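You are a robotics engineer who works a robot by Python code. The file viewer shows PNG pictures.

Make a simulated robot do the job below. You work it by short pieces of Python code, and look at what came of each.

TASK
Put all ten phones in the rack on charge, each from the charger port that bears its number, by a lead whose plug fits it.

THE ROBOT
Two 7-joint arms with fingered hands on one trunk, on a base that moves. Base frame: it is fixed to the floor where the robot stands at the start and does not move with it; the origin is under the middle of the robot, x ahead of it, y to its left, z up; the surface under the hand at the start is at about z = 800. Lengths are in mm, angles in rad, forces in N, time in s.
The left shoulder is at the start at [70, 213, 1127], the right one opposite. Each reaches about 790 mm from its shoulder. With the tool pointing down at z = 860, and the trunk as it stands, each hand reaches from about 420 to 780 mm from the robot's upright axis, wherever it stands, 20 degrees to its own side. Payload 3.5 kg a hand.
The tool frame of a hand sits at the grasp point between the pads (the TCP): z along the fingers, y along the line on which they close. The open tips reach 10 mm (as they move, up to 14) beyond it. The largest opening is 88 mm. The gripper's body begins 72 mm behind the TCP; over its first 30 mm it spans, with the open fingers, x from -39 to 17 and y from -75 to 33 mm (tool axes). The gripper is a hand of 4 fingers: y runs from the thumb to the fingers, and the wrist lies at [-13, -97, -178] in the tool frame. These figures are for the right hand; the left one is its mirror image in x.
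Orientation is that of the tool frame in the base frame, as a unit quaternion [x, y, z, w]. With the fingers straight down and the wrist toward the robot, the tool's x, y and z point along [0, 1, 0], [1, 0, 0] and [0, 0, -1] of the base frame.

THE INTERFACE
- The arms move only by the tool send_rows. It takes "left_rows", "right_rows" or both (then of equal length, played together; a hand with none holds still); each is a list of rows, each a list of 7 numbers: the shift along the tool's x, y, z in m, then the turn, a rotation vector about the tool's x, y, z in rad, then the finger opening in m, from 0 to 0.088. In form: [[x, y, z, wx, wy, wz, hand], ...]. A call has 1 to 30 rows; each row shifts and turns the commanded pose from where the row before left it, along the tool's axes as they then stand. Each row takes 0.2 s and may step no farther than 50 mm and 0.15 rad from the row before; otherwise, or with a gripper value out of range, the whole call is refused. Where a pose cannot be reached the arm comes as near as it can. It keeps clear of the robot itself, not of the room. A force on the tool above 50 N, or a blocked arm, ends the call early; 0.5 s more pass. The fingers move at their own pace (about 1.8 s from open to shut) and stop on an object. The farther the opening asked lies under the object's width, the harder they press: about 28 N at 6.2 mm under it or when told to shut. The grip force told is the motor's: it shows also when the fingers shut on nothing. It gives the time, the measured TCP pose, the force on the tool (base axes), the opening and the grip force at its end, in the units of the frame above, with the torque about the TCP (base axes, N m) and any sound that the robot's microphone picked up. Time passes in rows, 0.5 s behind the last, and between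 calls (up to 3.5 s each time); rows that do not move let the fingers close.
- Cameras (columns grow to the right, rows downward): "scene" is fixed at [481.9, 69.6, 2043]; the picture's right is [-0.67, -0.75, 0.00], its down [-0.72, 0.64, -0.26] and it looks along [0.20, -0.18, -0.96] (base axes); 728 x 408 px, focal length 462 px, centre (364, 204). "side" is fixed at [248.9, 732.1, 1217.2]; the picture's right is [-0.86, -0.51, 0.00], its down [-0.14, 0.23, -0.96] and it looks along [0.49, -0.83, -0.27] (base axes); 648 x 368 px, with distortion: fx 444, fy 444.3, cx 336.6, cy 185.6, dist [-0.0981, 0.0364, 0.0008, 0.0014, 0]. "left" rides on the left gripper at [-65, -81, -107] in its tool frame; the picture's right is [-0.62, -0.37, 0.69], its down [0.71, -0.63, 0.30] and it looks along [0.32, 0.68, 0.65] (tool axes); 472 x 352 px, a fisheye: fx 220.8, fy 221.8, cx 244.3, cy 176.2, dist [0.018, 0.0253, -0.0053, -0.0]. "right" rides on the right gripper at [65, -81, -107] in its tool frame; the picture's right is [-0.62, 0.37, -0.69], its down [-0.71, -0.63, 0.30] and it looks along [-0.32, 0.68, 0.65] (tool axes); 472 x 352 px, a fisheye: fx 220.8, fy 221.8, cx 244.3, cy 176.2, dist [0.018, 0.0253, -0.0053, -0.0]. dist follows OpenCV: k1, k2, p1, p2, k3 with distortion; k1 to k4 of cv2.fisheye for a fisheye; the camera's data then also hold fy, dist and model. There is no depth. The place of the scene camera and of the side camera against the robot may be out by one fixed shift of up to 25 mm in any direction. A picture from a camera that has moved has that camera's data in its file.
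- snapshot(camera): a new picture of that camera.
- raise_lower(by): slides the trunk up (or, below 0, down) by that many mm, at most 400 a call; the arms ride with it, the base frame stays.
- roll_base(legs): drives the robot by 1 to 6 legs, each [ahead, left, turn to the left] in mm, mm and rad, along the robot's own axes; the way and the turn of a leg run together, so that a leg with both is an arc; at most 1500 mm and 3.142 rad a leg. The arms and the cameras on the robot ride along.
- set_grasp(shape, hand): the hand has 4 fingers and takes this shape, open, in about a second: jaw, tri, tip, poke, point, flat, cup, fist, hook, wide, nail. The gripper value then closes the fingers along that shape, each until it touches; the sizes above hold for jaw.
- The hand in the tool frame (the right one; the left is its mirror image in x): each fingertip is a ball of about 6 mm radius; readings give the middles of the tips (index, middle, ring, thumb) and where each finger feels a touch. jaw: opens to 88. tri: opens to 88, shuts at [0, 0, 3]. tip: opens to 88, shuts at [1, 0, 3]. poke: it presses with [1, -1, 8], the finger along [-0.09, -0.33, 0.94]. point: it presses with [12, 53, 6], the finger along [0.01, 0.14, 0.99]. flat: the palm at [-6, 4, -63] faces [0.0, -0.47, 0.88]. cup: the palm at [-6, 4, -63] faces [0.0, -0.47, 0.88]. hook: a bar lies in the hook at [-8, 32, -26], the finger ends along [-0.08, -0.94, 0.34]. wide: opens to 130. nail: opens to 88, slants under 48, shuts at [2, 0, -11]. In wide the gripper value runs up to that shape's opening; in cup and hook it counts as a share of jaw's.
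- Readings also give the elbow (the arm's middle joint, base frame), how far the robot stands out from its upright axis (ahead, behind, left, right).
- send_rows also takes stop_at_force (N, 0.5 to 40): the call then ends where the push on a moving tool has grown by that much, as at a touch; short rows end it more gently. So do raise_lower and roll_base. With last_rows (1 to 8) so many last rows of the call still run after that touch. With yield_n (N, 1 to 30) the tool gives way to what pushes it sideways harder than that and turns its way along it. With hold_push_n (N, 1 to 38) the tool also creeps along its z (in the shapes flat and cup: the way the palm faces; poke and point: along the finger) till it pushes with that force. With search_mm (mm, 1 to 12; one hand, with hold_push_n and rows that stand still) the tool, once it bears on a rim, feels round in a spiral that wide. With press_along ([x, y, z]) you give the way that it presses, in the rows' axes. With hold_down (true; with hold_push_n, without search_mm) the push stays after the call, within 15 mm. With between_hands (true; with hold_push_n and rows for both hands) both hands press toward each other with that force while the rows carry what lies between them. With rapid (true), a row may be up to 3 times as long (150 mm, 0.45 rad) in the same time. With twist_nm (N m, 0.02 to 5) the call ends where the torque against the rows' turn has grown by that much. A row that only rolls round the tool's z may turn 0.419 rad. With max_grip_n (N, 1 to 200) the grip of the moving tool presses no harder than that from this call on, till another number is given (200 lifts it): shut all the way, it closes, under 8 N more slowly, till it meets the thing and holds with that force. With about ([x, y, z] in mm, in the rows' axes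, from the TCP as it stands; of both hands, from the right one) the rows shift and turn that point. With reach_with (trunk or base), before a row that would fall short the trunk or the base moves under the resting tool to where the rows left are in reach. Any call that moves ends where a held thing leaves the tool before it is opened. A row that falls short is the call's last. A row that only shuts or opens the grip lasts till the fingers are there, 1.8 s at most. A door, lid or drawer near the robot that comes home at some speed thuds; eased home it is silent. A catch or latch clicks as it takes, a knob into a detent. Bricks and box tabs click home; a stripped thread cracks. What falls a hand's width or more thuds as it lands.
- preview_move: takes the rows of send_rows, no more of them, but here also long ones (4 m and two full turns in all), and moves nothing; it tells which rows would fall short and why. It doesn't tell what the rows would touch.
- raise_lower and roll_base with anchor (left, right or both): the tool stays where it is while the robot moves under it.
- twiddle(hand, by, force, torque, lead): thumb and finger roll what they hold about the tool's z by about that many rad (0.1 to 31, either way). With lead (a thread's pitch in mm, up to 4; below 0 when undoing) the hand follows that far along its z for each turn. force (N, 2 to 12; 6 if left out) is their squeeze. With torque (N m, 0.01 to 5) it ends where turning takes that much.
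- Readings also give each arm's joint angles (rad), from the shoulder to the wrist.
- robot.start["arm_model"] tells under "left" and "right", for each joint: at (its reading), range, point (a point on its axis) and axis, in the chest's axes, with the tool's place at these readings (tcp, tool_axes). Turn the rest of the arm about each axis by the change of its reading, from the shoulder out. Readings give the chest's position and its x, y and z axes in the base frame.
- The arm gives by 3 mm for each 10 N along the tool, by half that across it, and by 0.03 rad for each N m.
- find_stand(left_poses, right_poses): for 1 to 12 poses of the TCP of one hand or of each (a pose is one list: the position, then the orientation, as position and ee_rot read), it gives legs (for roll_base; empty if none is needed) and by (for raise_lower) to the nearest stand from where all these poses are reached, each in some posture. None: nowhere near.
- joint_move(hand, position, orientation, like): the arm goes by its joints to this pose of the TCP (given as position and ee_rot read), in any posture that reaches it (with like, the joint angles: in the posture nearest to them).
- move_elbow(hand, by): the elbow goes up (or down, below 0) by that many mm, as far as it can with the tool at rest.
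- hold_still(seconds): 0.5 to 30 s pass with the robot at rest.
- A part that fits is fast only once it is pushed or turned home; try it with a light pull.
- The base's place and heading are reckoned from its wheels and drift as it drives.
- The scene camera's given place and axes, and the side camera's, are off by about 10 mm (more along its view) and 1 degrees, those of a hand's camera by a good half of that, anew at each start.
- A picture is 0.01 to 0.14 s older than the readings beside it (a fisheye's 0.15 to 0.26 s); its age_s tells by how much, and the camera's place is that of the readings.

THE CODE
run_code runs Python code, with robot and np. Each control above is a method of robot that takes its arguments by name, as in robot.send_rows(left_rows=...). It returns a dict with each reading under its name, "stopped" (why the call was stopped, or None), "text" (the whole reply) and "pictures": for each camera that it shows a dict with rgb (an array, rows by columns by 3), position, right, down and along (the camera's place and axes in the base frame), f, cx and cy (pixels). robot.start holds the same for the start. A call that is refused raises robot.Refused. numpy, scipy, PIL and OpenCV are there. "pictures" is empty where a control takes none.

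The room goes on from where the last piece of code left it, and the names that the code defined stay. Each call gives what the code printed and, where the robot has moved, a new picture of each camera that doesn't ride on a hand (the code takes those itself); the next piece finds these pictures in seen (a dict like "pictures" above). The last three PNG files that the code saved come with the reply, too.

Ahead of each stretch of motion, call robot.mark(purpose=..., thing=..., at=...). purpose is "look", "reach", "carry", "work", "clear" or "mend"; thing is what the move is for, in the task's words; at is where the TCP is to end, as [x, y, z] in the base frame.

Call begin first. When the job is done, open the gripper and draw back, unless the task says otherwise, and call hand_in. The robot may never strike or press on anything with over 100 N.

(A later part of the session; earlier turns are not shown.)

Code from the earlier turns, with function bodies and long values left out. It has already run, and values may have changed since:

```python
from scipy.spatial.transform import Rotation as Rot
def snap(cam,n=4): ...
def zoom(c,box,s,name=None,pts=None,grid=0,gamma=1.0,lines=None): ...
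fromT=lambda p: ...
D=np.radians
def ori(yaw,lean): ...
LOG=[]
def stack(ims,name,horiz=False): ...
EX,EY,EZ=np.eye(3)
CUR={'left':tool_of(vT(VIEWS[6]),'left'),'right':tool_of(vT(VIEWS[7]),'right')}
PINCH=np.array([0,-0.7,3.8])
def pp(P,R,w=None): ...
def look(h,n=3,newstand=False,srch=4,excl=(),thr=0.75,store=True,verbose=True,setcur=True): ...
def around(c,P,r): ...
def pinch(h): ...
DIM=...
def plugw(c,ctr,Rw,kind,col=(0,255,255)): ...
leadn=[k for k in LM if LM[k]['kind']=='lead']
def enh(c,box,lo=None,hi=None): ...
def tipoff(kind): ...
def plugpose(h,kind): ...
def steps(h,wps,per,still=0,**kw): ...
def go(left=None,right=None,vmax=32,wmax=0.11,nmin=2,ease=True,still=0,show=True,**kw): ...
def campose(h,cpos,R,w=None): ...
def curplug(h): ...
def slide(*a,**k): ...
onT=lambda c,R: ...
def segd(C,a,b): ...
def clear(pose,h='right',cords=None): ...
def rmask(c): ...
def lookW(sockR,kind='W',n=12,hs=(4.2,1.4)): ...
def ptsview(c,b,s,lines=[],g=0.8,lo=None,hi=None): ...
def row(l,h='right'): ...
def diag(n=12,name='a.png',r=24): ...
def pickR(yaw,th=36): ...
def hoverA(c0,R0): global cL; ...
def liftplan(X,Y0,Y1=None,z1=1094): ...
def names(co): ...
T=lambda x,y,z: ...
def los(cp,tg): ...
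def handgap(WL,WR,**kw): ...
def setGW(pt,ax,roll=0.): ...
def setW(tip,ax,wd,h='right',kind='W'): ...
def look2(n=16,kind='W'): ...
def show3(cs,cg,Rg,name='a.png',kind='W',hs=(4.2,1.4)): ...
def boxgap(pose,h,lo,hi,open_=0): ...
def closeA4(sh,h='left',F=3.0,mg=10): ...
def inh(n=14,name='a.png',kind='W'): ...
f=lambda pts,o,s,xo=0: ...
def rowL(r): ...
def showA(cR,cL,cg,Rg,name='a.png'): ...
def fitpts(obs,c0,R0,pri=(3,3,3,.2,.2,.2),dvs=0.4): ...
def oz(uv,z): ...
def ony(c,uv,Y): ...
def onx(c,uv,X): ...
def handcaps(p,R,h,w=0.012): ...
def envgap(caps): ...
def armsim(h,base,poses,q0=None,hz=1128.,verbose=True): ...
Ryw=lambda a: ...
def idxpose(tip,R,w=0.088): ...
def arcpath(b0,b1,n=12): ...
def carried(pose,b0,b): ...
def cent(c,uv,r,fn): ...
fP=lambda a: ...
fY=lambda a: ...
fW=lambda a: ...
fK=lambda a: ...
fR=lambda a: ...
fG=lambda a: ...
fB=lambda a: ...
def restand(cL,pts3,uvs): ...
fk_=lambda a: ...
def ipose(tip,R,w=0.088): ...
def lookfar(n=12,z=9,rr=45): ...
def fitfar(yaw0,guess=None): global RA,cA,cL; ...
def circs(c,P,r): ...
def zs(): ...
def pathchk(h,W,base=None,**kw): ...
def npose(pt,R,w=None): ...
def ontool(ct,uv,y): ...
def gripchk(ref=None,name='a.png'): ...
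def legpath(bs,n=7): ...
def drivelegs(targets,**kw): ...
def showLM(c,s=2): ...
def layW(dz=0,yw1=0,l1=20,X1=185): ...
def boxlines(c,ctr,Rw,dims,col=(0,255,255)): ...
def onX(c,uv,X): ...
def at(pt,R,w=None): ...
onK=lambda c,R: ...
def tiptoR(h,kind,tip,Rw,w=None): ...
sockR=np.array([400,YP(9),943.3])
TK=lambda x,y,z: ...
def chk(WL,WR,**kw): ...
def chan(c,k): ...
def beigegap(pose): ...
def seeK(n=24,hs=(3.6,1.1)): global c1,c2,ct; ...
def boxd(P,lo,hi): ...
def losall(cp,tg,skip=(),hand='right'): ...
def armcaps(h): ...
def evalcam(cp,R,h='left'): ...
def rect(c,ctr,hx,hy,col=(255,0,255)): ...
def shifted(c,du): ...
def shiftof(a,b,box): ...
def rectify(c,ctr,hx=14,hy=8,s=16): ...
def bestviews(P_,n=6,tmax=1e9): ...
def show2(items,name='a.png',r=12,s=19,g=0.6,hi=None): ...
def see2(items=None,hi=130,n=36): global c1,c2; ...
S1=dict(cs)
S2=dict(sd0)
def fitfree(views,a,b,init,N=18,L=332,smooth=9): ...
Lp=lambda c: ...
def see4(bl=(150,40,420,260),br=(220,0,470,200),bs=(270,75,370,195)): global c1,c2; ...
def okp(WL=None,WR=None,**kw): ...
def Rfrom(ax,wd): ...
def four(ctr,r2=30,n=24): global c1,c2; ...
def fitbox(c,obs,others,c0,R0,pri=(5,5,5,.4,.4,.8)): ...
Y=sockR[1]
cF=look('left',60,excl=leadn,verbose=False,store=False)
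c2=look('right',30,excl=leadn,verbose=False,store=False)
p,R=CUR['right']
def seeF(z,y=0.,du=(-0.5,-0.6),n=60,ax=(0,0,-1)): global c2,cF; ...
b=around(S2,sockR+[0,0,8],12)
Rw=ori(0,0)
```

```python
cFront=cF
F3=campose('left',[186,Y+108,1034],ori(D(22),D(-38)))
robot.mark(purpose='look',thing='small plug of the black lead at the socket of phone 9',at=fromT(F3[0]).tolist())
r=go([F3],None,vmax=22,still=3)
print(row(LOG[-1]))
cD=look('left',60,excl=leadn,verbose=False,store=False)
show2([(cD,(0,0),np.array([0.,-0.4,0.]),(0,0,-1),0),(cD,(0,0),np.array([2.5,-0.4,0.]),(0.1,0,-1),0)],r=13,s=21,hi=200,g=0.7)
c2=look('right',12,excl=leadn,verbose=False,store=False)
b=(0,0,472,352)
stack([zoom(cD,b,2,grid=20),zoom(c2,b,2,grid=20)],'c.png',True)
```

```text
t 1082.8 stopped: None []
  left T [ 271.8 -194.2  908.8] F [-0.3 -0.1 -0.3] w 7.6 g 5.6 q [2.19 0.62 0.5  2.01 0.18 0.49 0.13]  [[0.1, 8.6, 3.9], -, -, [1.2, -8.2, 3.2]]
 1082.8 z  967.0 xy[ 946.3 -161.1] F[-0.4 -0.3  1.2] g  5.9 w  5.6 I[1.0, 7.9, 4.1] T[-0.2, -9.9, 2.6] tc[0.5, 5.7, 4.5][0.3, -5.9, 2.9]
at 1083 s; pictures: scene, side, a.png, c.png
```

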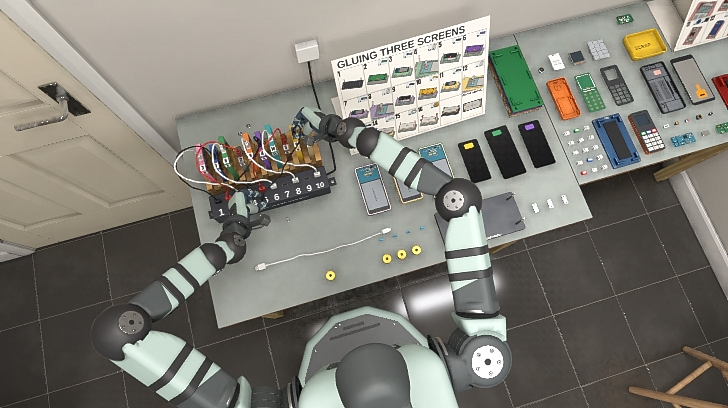

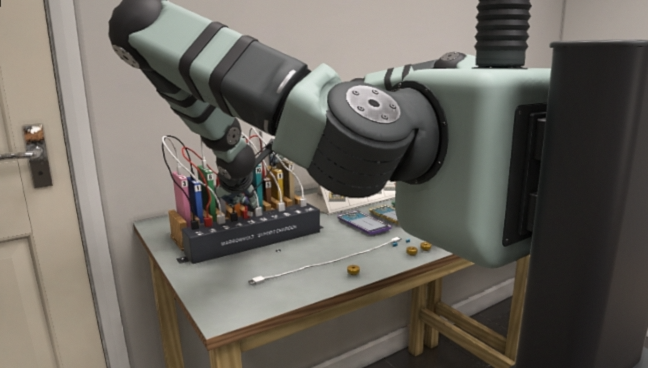

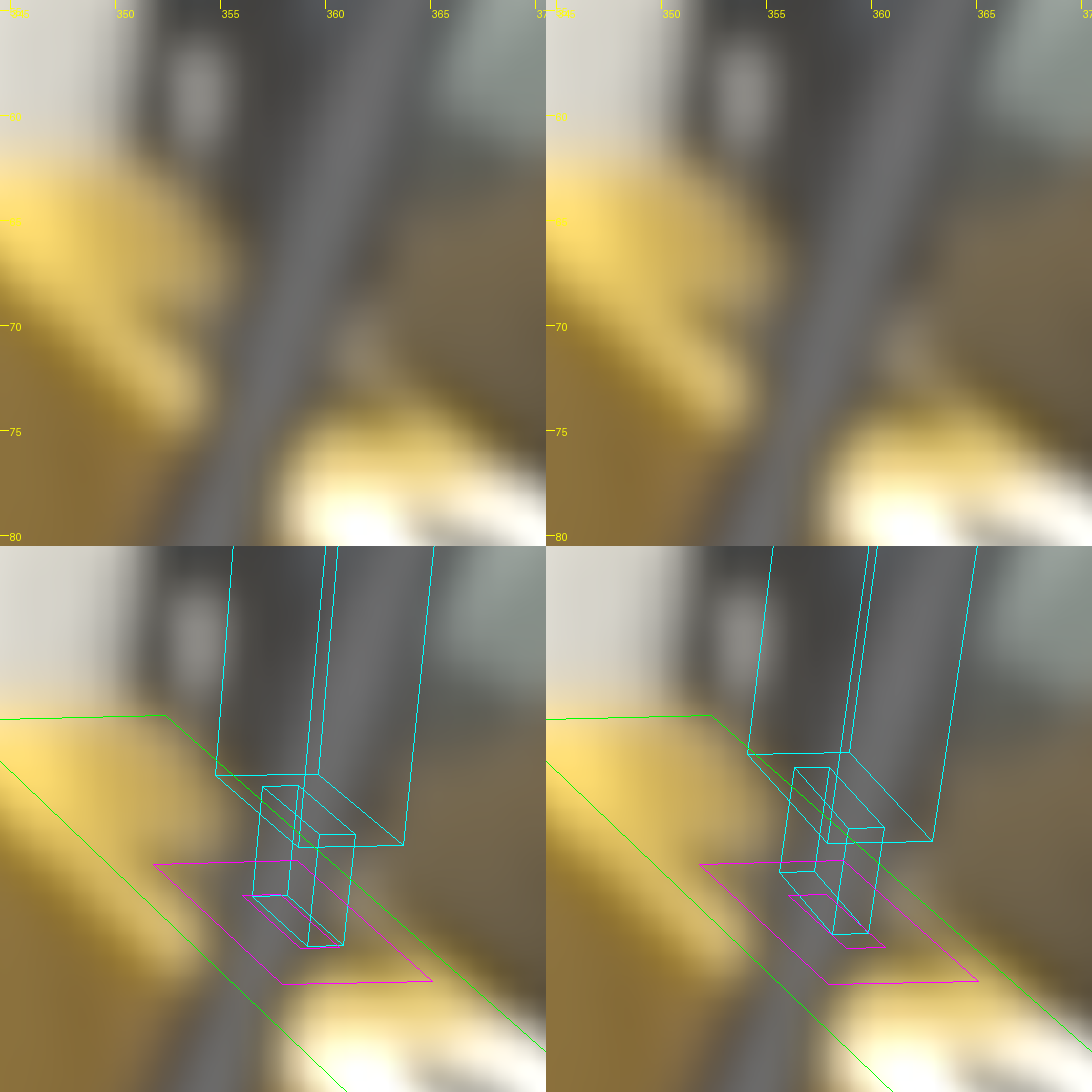

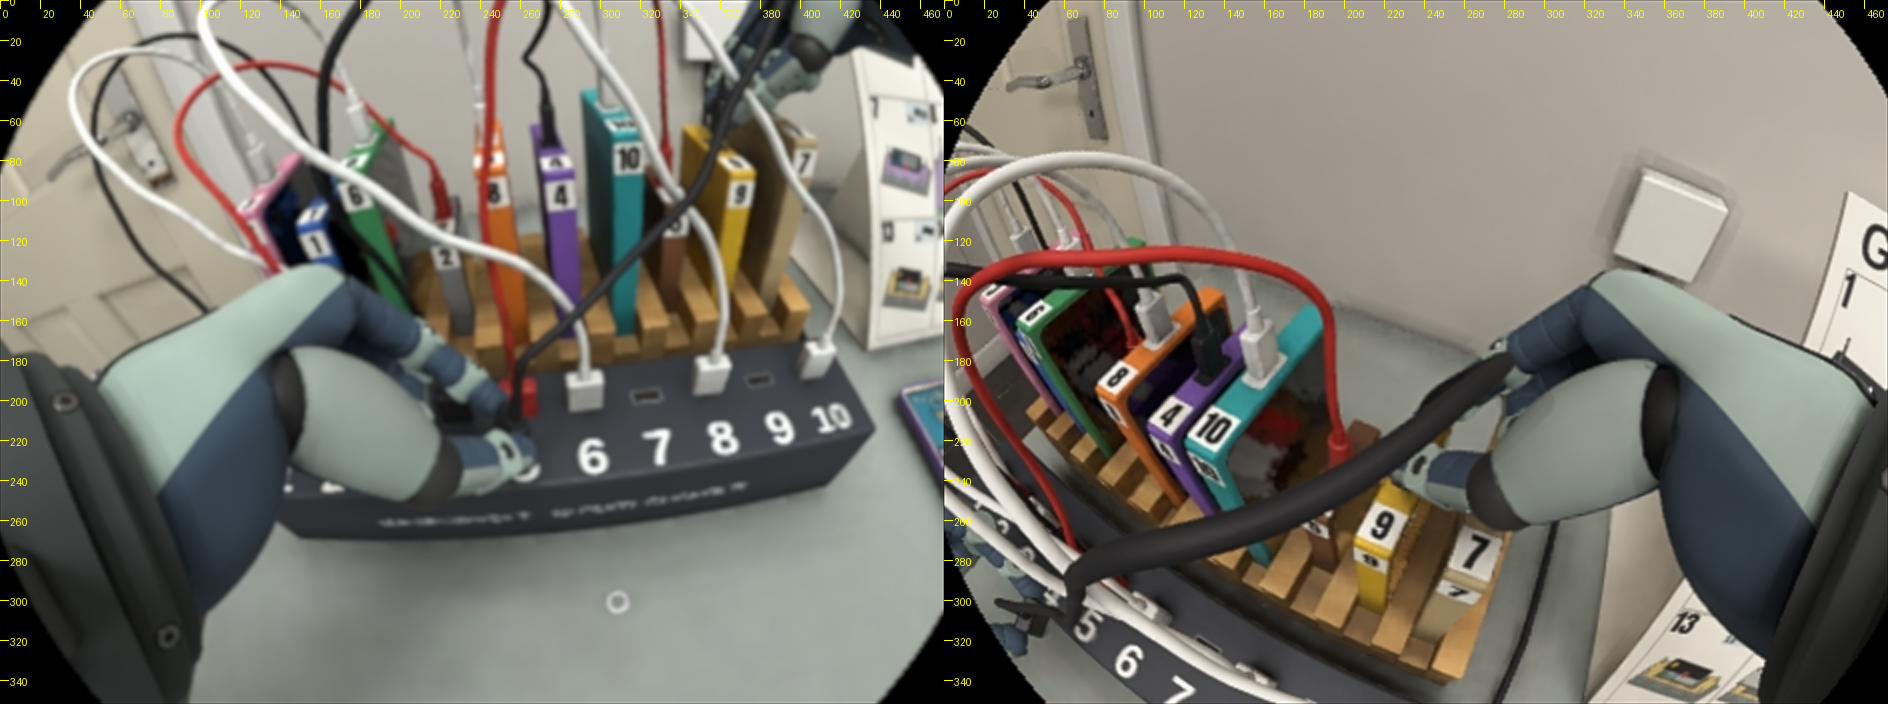

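```python
F3=campose('left',[183,Y+110,1034],ori(D(13),D(-38)));print(evalcam((183,Y+110,1034),ori(D(13),D(-38))))
r=go([F3],None,vmax=12,wmax=0.05,still=4)
print(row(LOG[-1]))
cD=look('left',60,excl=leadn,verbose=False,store=False)
show2([(cD,(0,0),np.array([0.,-0.4,0.]),(0,0,-1),0),(cD,(0,0),np.array([2.5,-0.4,0.]),(0.1,0,-1),0)],r=13,s=21,hi=200,g=0.7)
c2=look('right',12,excl=leadn,verbose=False,store=False)
b=(0,0,472,352)
stack([zoom(cD,b,2,grid=20),zoom(c2,b,2,grid=20)],'c.png',True)
```

```text
{'pinch': array([ 268., -208.,  907.]), 'tip': array([ 267., -203.,  885.]), 'gap': 154, 'uv': array([326.,  69.]), 'cords': {4: (7, 8, [304, -164, 941])}, 'err': np.float64(0.0), 'mg': np.float64(0.59), 'los': [9.1, 4.0]}
t 1084.9 stopped: None []
  left T [ 269.8 -202.   911.6] F [ 0.1  0.1 -0.2] w 8.5 g 5.3 q [ 2.19  0.65  0.48  1.96  0.07  0.34 -0.04]  [[0.2, 7.6, 3.9], -, -, [1.1, -6.8, 2.2]]
 1084.9 z  967.0 xy[ 946.3 -161.2] F[-0.3 -0.   0.8] g  6.7 w  5.6 I[1.0, 7.9, 4.1] T[-0.2, -9.9, 2.6] tc[1.3, 4.9, 4.5][-0.8, -5.3, 2.9]
at 1085 s; pictures: scene, side, a.png, c.png
```

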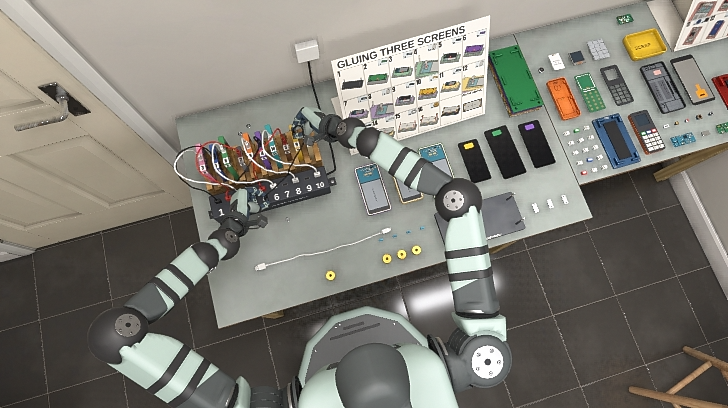

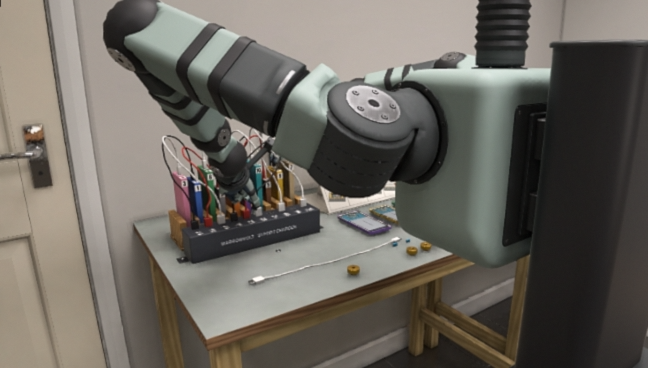

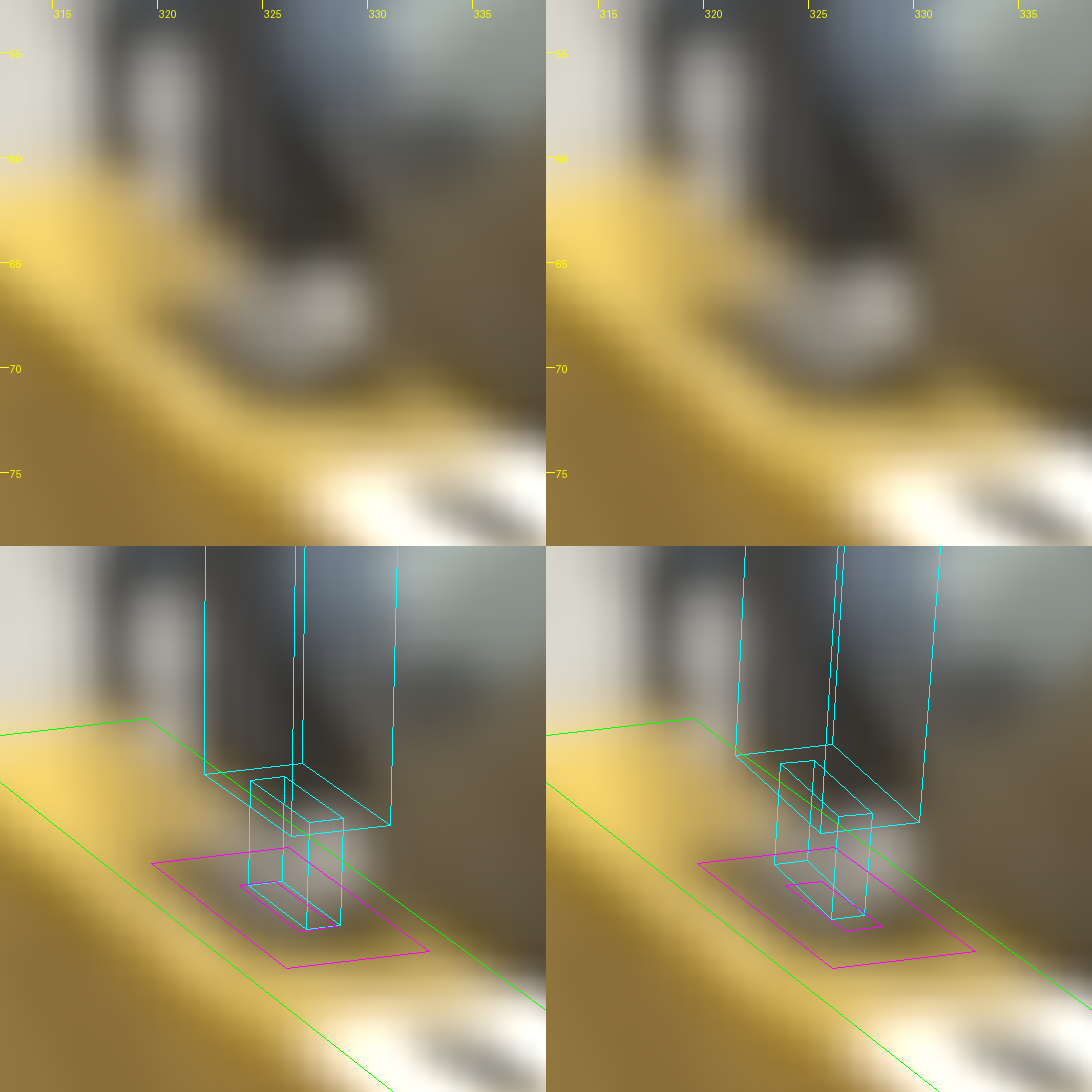

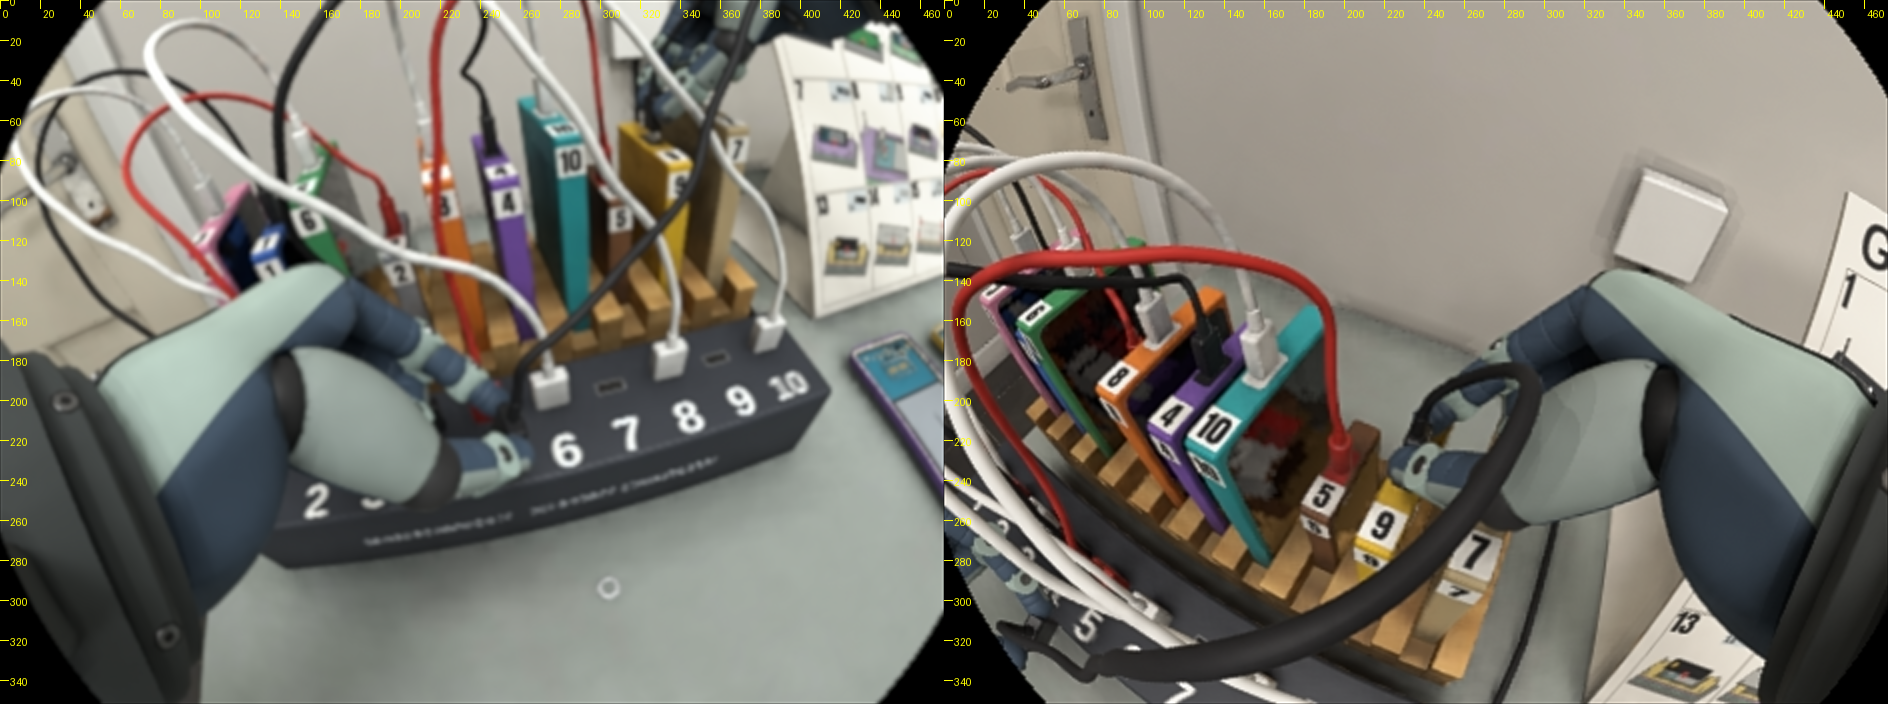

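```python
robot.mark(purpose='work',thing='small plug of the black lead into the socket of phone 9',at=fromT(np.array([402,-321,956])).tolist())
r=slide('right',4.5,[0,0,0],n=1,still=3,max_grip_n=7);print(row(LOG[-1]))
def seeD(z=0.,y=-0.4,du=(0,-0.4),n=50):
    global cD,c2
    cD=look('left',n,excl=leadn,verbose=False,store=False);c2=look('right',20,excl=leadn,verbose=False,store=False);print(plugpose('right','K')[0]-sockR,beigegap(CUR['right']))
    c=shifted(cD,du);Rw=ori(0,0);cg=sockR+[0,y,z]-Rw[:,2]*tipoff('K');b=around(c,sockR+[0,0,9],16);e=enh(cD,b,lo=0,hi=190)
    L=plugw(c,cg,Rw,'K')+rect(c,sockR,8.2,4.15)+rect(c,sockR,3.6,1.1)+rect(c,sockR,31,6.4,(0,255,0))
    b2=(216,200,256,248)
    stack([zoom(e,b,16,grid=5,gamma=0.7),zoom(e,b,16,gamma=0.7,lines=L),zoom(enh(c2,b2,lo=0,hi=130),b2,10.6,grid=5),zoom(enh(c2,b2,lo=0,hi=130),b2,10.6,lines=plugw(c2,cg,Rw,'K')+rect(c2,sockR,8.2,4.15))],'a.png',True)
seeD()
```

```text
t 1085.9 stopped: None []
  right T [ 402.5 -321.1  965.1] F [-0.4 -0.3  2.1] w 4.8 g 6.9 q [ 1.81  0.25  1.06  1.07  0.36 -0.16 -0.22]  [[1.2, 5.3, 2.8], -, -, [0.8, -5.8, 3.1]]
moved [ 0.78 -0.83 -1.9 ] meanF [-0.42 -0.32  2.07]
 1085.9 z  965.1 xy[ 946.6 -162.3] F[-0.4 -0.3  2.1] g  6.9 w  4.8 I[1.0, 8.3, 4.2] T[-0.2, -10.3, 2.7] tc[1.2, 5.3, 2.8][0.8, -5.8, 3.1]
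[ 1.76  0.3  -1.61] (np.float64(3.0), 10)
at 1086 s; pictures: scene, side, a.png
```

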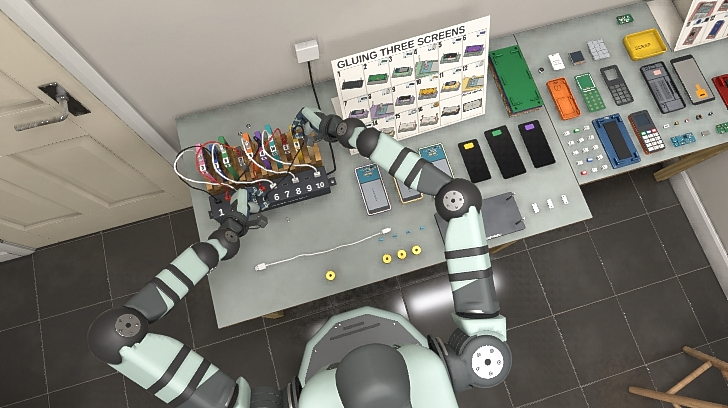

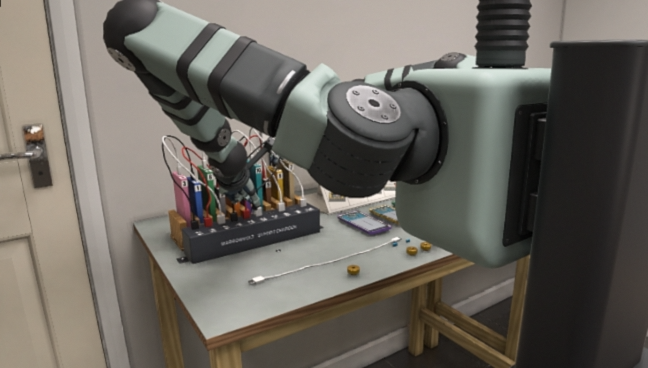

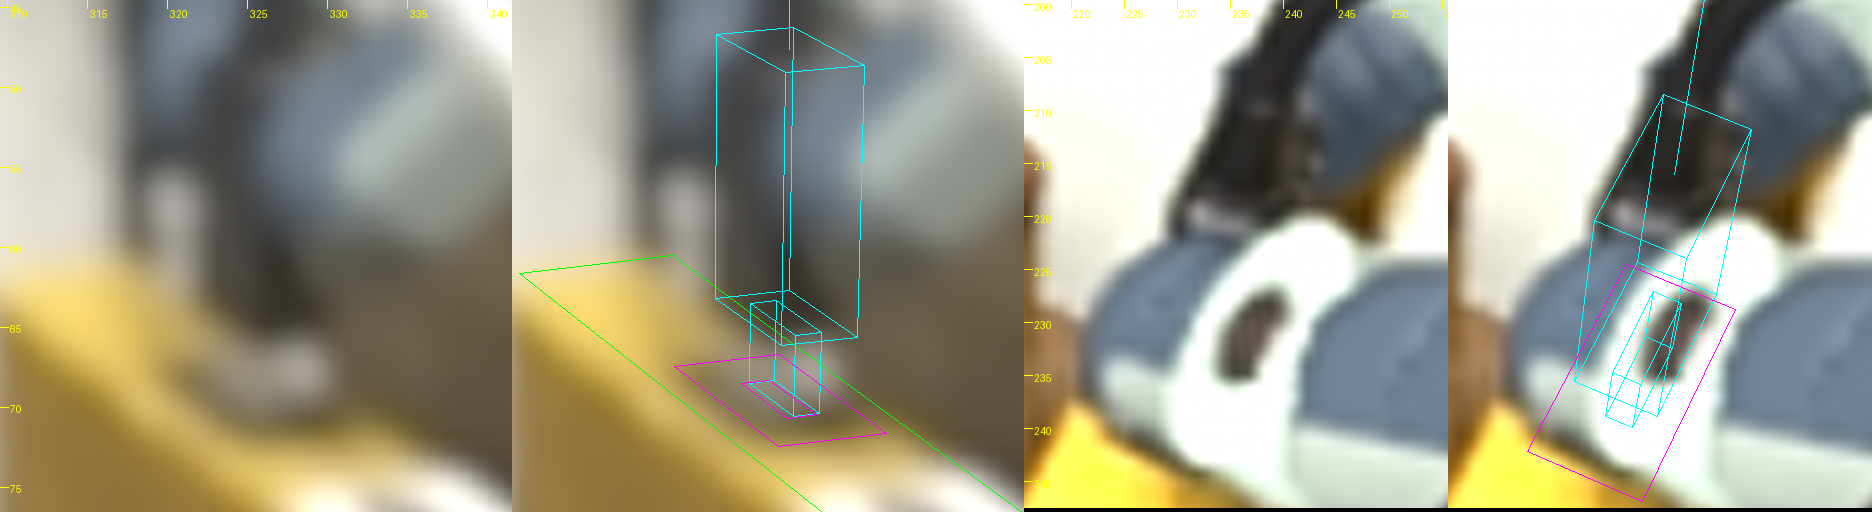

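```python
print(PINCH)
Rn=Rot.from_rotvec([-D(11),0,0]).as_matrix()@CUR['right'][1];print(Rn.round(2),beigegap(pp(pinch('right')-[0,0,8],Rn)))
assert Rn[1,2]<CUR['right'][1][1,2]
r=slide('right',6,[0,0,0],n=4,still=3,Rn=Rn,max_grip_n=8);print(row(LOG[-1]))
seeD()
```

```text
[ 0.  -0.7  3.8]
[[ 0.    1.   -0.  ]
 [ 0.87 -0.    0.48]
 [ 0.48 -0.   -0.87]] (np.float64(1.7), 10)
t 1087.5 stopped: None []
  right T [ 402.5 -321.1  964.5] F [ 0.3 -0.1  6.5] w 4.2 g 8.4 q [ 1.87  0.13  0.98  1.    0.49 -0.18 -0.24]  [[1.0, 5.6, 4.0], -, -, [1.3, -5.3, 3.4]]
moved [-0.09 -0.05 -0.6 ] meanF [ 0.26 -0.08  6.49]
 1087.5 z  964.5 xy[ 946.5 -162.3] F[ 0.3 -0.1  6.5] g  8.4 w  4.2 I[0.5, 8.7, 3.5] T[1.4, -10.7, 3.6] tc[1.0, 5.6, 4.0][1.3, -5.3, 3.4]
[ 2.07 -3.62 -2.1 ] (np.float64(9.0), 10)
at 1088 s; pictures: scene, side, a.png
```

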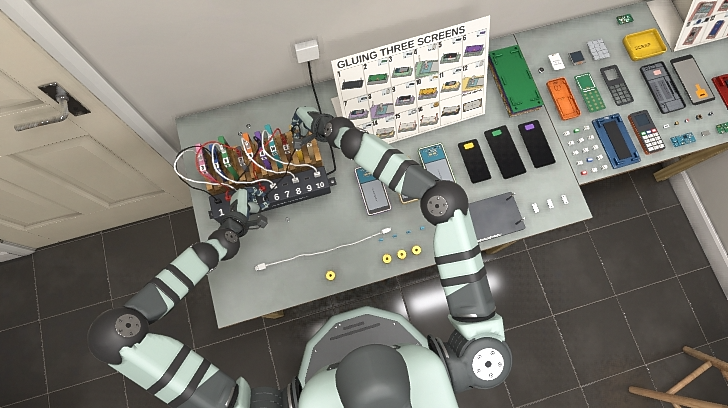

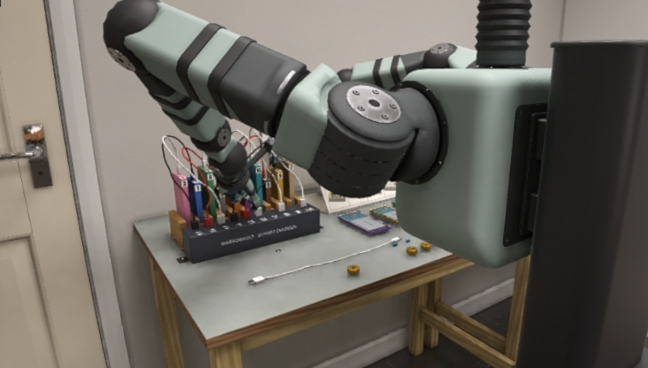

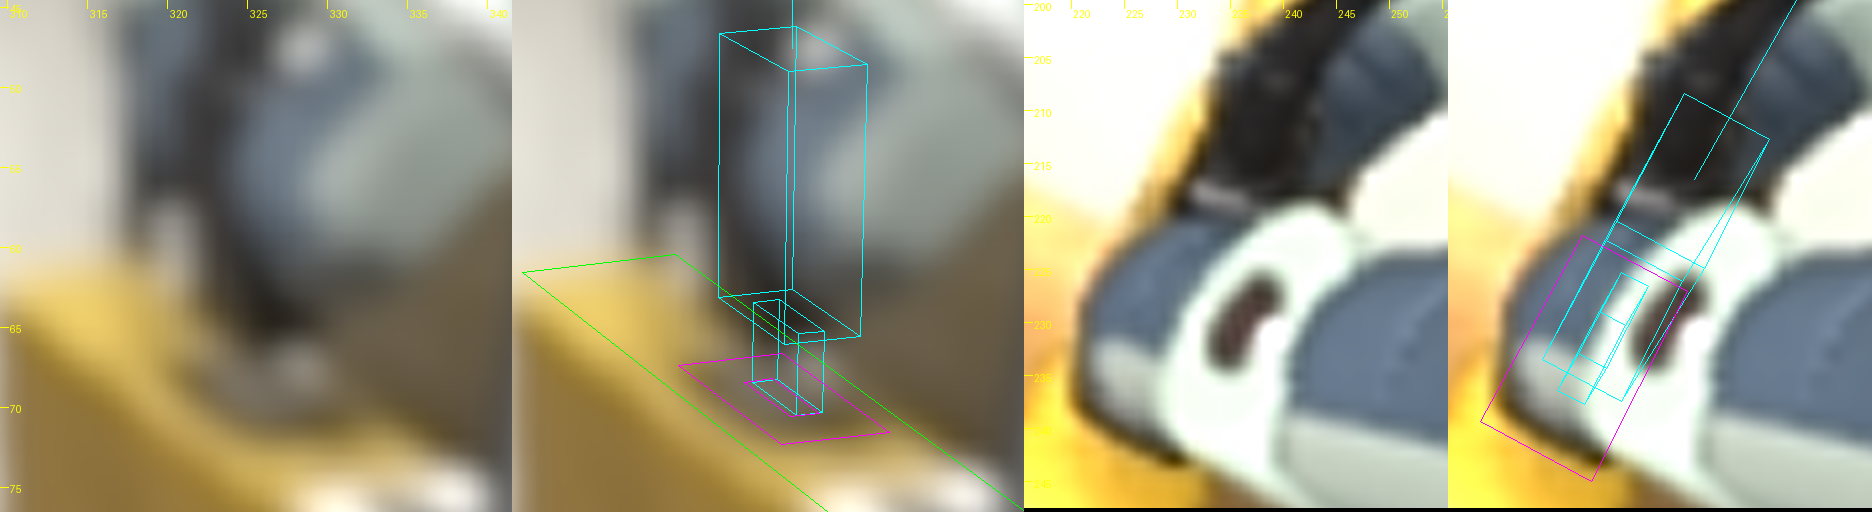

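```python
r=slide('right',10,[-1.1,-1.0,0],n=3,still=5,max_grip_n=14);print(row(LOG[-1]))
seeD(-2)
```

```text
t 1089.3 stopped: None []
  right T [ 401.9 -321.   962.6] F [1.7 0.2 9.2] w 3.9 g 14.3 q [ 1.87  0.14  0.98  1.01  0.48 -0.17 -0.24]  [[-0.3, 6.2, 4.0], -, -, [0.3, -5.4, 2.7]]
moved [-0.54  0.17 -1.9 ] meanF [1.74 0.2  9.15]
 1089.3 z  962.6 xy[ 946.1 -161.9] F[1.7 0.2 9.2] g 14.3 w  3.9 I[0.5, 8.7, 3.5] T[0.8, -9.1, 1.9] tc[-0.3, 6.2, 4.0][0.3, -5.4, 2.7]
[ 1.83 -4.66 -3.64] (np.float64(7.5), 10)
at 1089 s; pictures: scene, side, a.png
```

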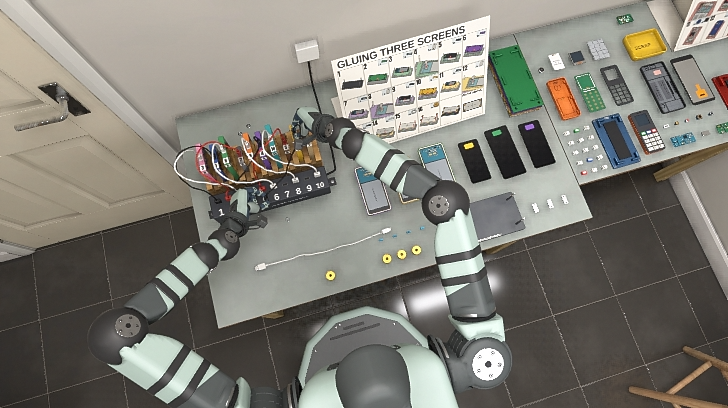

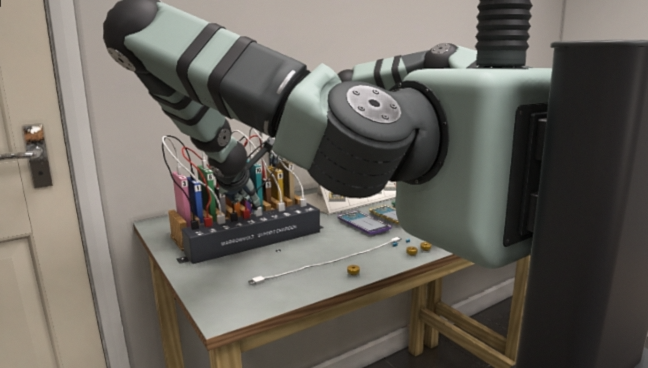

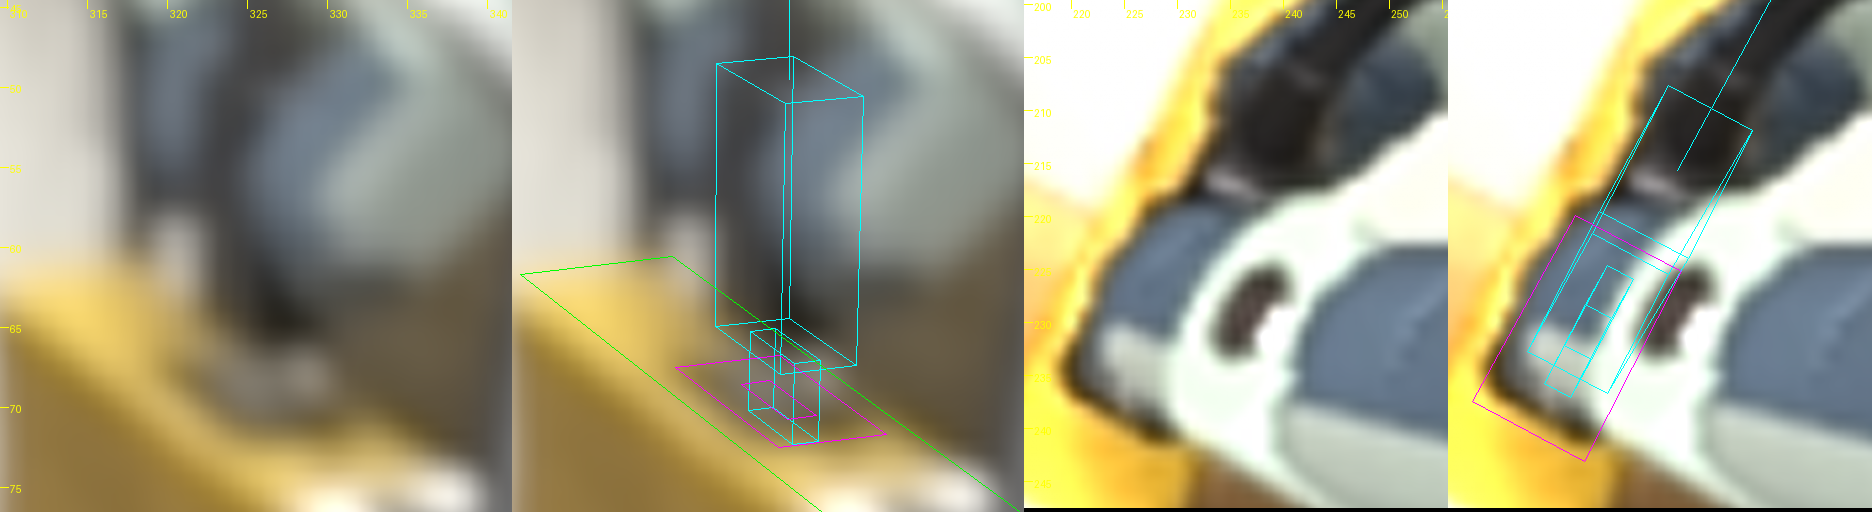

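```python
r=slide('right',1.2,[0,0,0],n=1,still=5);print(row(LOG[-1]))
seeD(0)
```

```text
t 1091.0 stopped: None []
  right T [ 400.4 -321.5  964.8] F [1.1 0.1 3.6] w 3.7 g 13.6 q [ 1.89  0.14  0.98  1.02  0.49 -0.17 -0.23]  [[1.6, 6.7, 2.9], -, -, [0.8, -4.8, 3.3]]
moved [-1.51 -0.57  2.2 ] meanF [1.11 0.11 3.58]
 1091.0 z  964.8 xy[ 944.5 -161.7] F[1.1 0.1 3.6] g 13.6 w  3.7 I[0.5, 8.7, 3.5] T[0.8, -9.1, 1.9] tc[1.6, 6.7, 2.9][0.8, -4.8, 3.3]
[ 0.87 -4.8  -1.8 ] (np.float64(9.3), 1)
at 1091 s; pictures: scene, side, a.png
```

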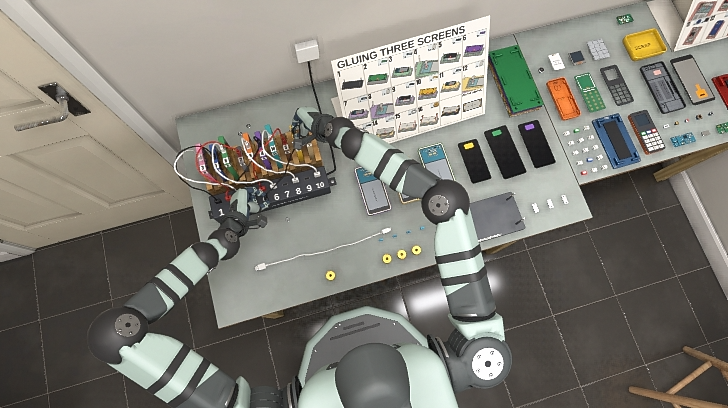

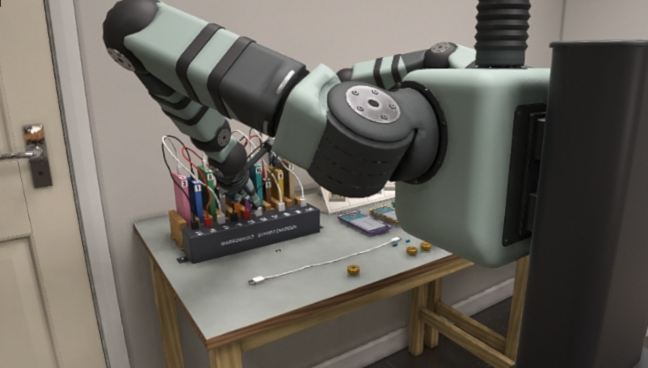

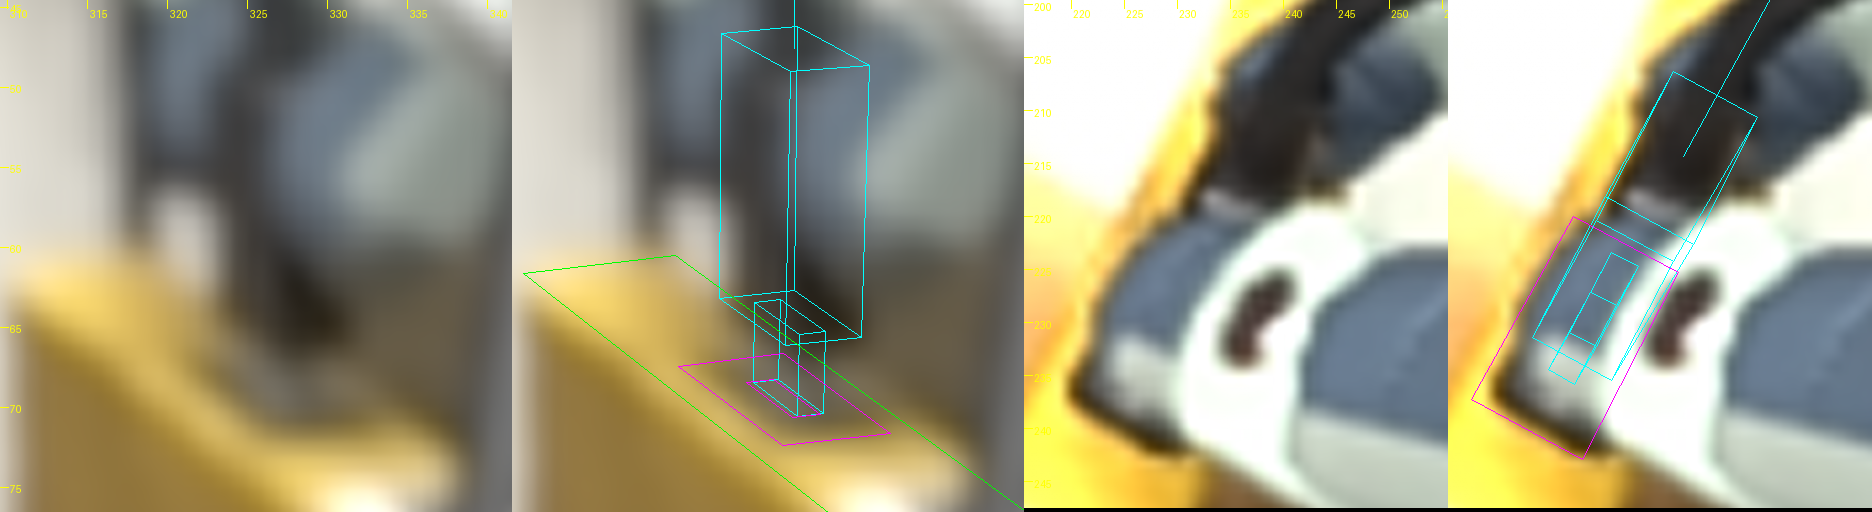

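```python
r=slide('right',11,[0,0,0],n=2,still=7,max_grip_n=15);print(row(LOG[-1]))
seeD(-2)
```

```text
t 1093.0 stopped: None []
  right T [ 401.2 -320.7  960.6] F [ 1.2 -0.1  8. ] w 4.3 g 14.8 q [ 1.87  0.14  0.98  1.01  0.48 -0.17 -0.24]  [[0.9, 5.4, 3.7], -, -, [1.3, -5.0, 2.3]]
moved [ 0.79  0.87 -4.2 ] meanF [ 1.2  -0.11  7.99]
 1093.0 z  960.6 xy[ 945.6 -161.3] F[ 1.2 -0.1  8. ] g 14.8 w  4.3 I[0.5, 8.7, 3.5] T[0.8, -9.1, 1.9] tc[0.9, 5.4, 3.7][1.3, -5.0, 2.3]
[ 1.53 -3.96 -5.3 ] (np.float64(5.8), 10)
at 1093 s; pictures: scene, side, a.png
```

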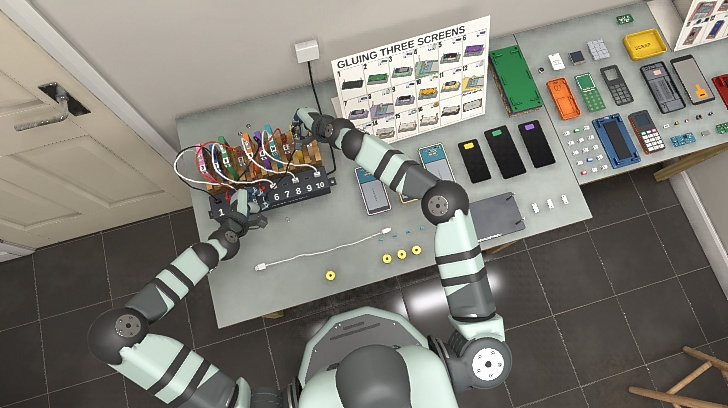

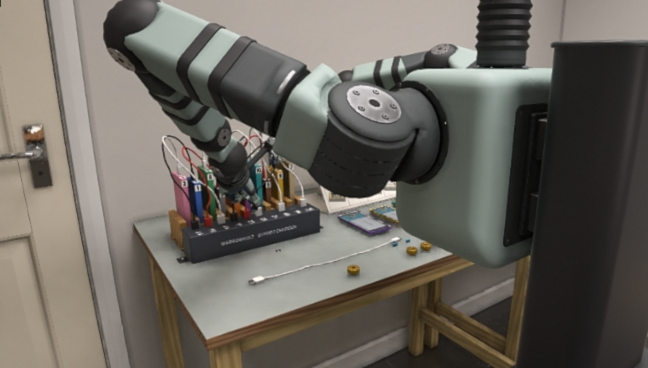

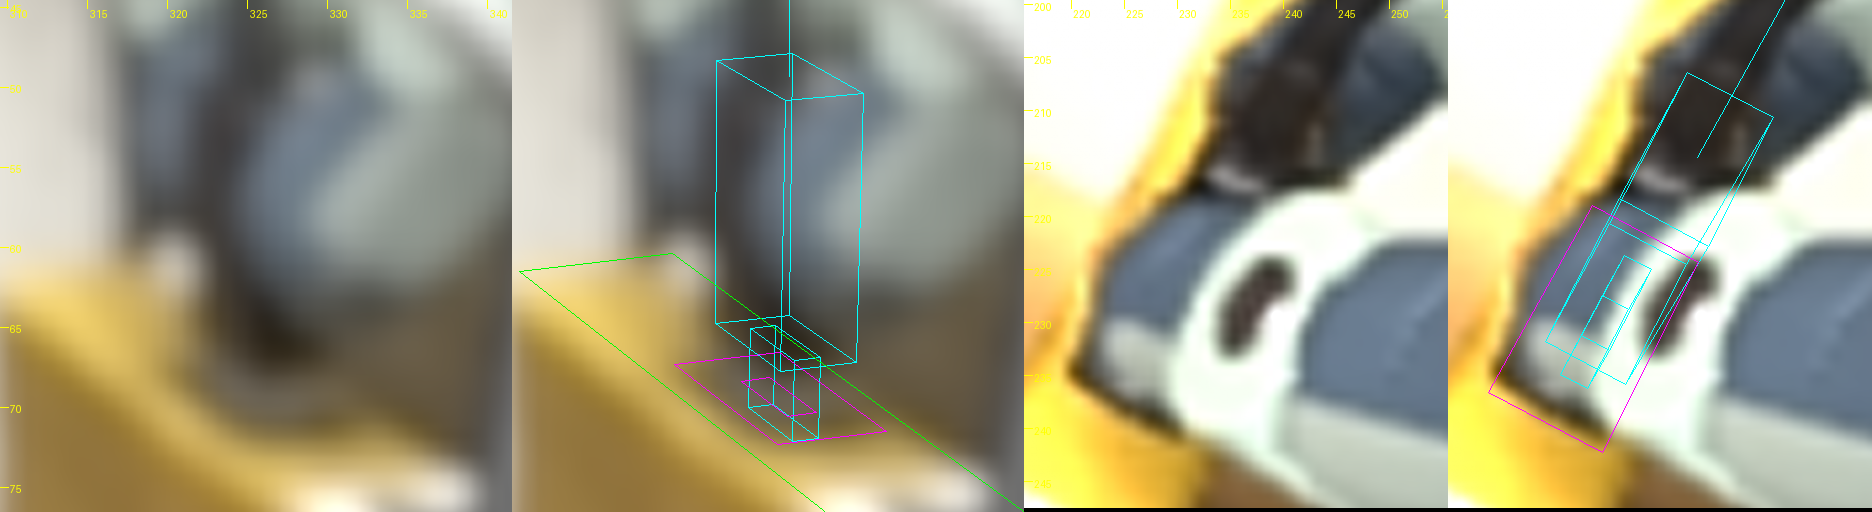

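```python
r=slide('right',14,[0.2,-0.3,0],n=2,still=8,max_grip_n=17);print(row(LOG[-1]))
seeD(-6)
```

```text
t 1095.2 stopped: None ['heard: snap']
  right T [ 401.9 -320.9  956.6] F [-0.  -0.1 12. ] w 4.1 g 16.9 q [ 1.86  0.14  0.98  1.01  0.47 -0.16 -0.24]  [[0.9, 6.6, 4.4], -, -, [1.8, -4.8, 2.2]]
moved [ 0.68 -0.21 -4.  ] meanF [-0.03 -0.09 11.95]
 1095.2 z  956.6 xy[ 946.1 -161.8] F[-0.  -0.1 12. ] g 16.9 w  4.1 I[1.1, 8.2, 4.4] T[0.8, -9.1, 1.9] tc[0.9, 6.6, 4.4][1.8, -4.8, 2.2]
[ 1.29 -4.1  -9.02] (np.float64(2.0), 10)
at 1095 s; pictures: scene, side, a.png
```

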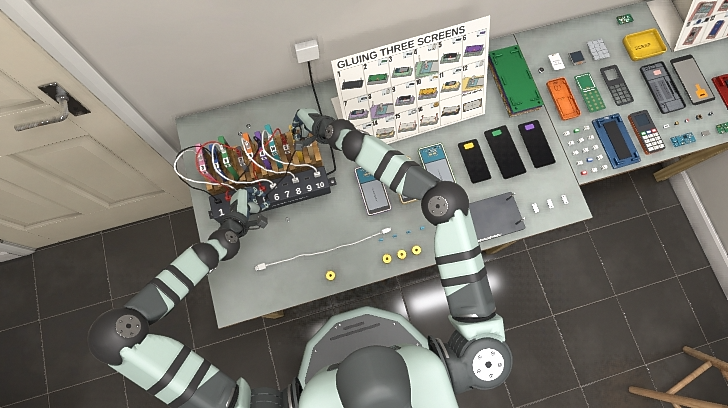

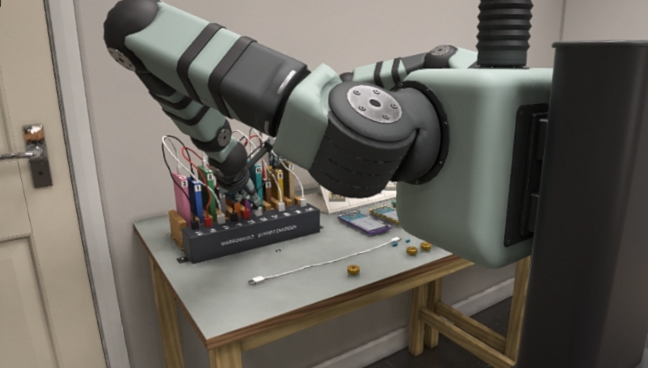

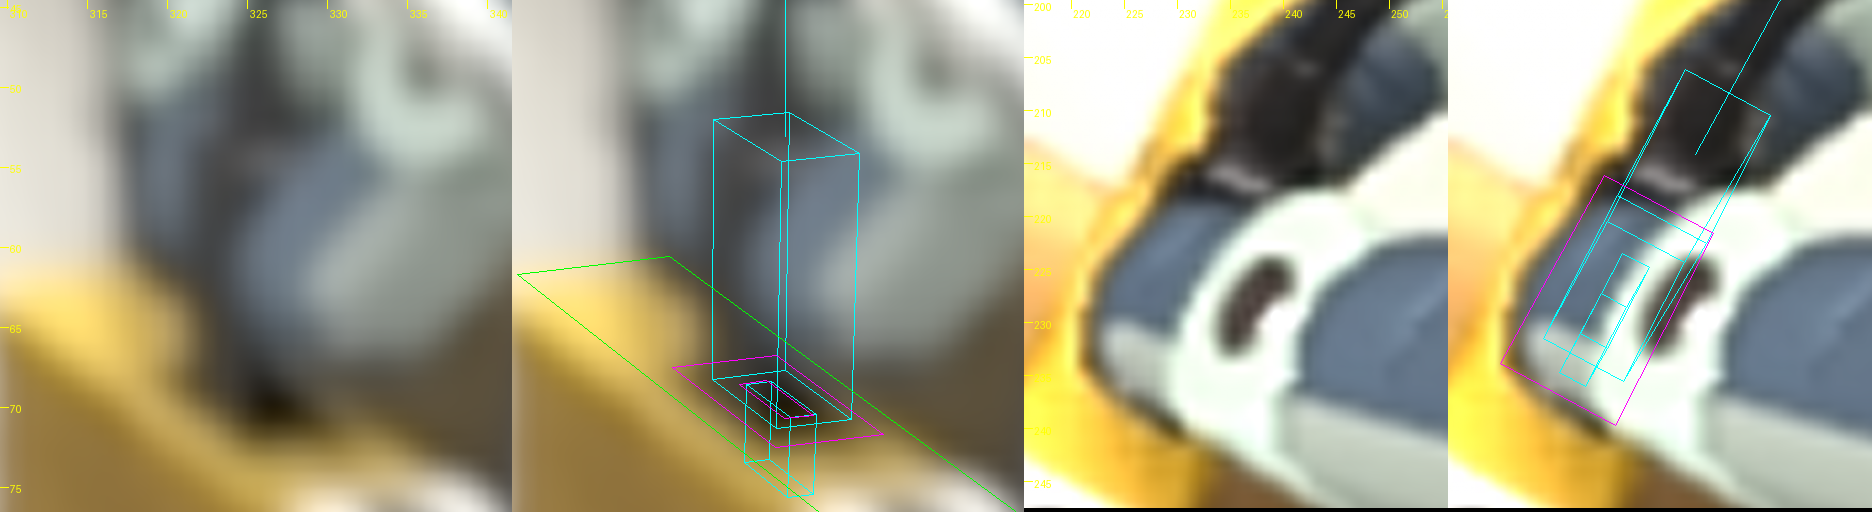

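```python
b=(0,0,472,352)
stack([zoom(cD,b,2,grid=20),zoom(c2,b,2,grid=20)],'c.png',True)
S1['rgb']=snap('scene',20)['rgb'];S2['rgb']=snap('side',20)['rgb']
stack([zoom(S1,(230,95,350,215),7,grid=10),zoom(S2,(220,110,330,220),7.6,grid=10)],'b.png',True)
```

```text
at 1095 s; pictures: c.png, b.png
```

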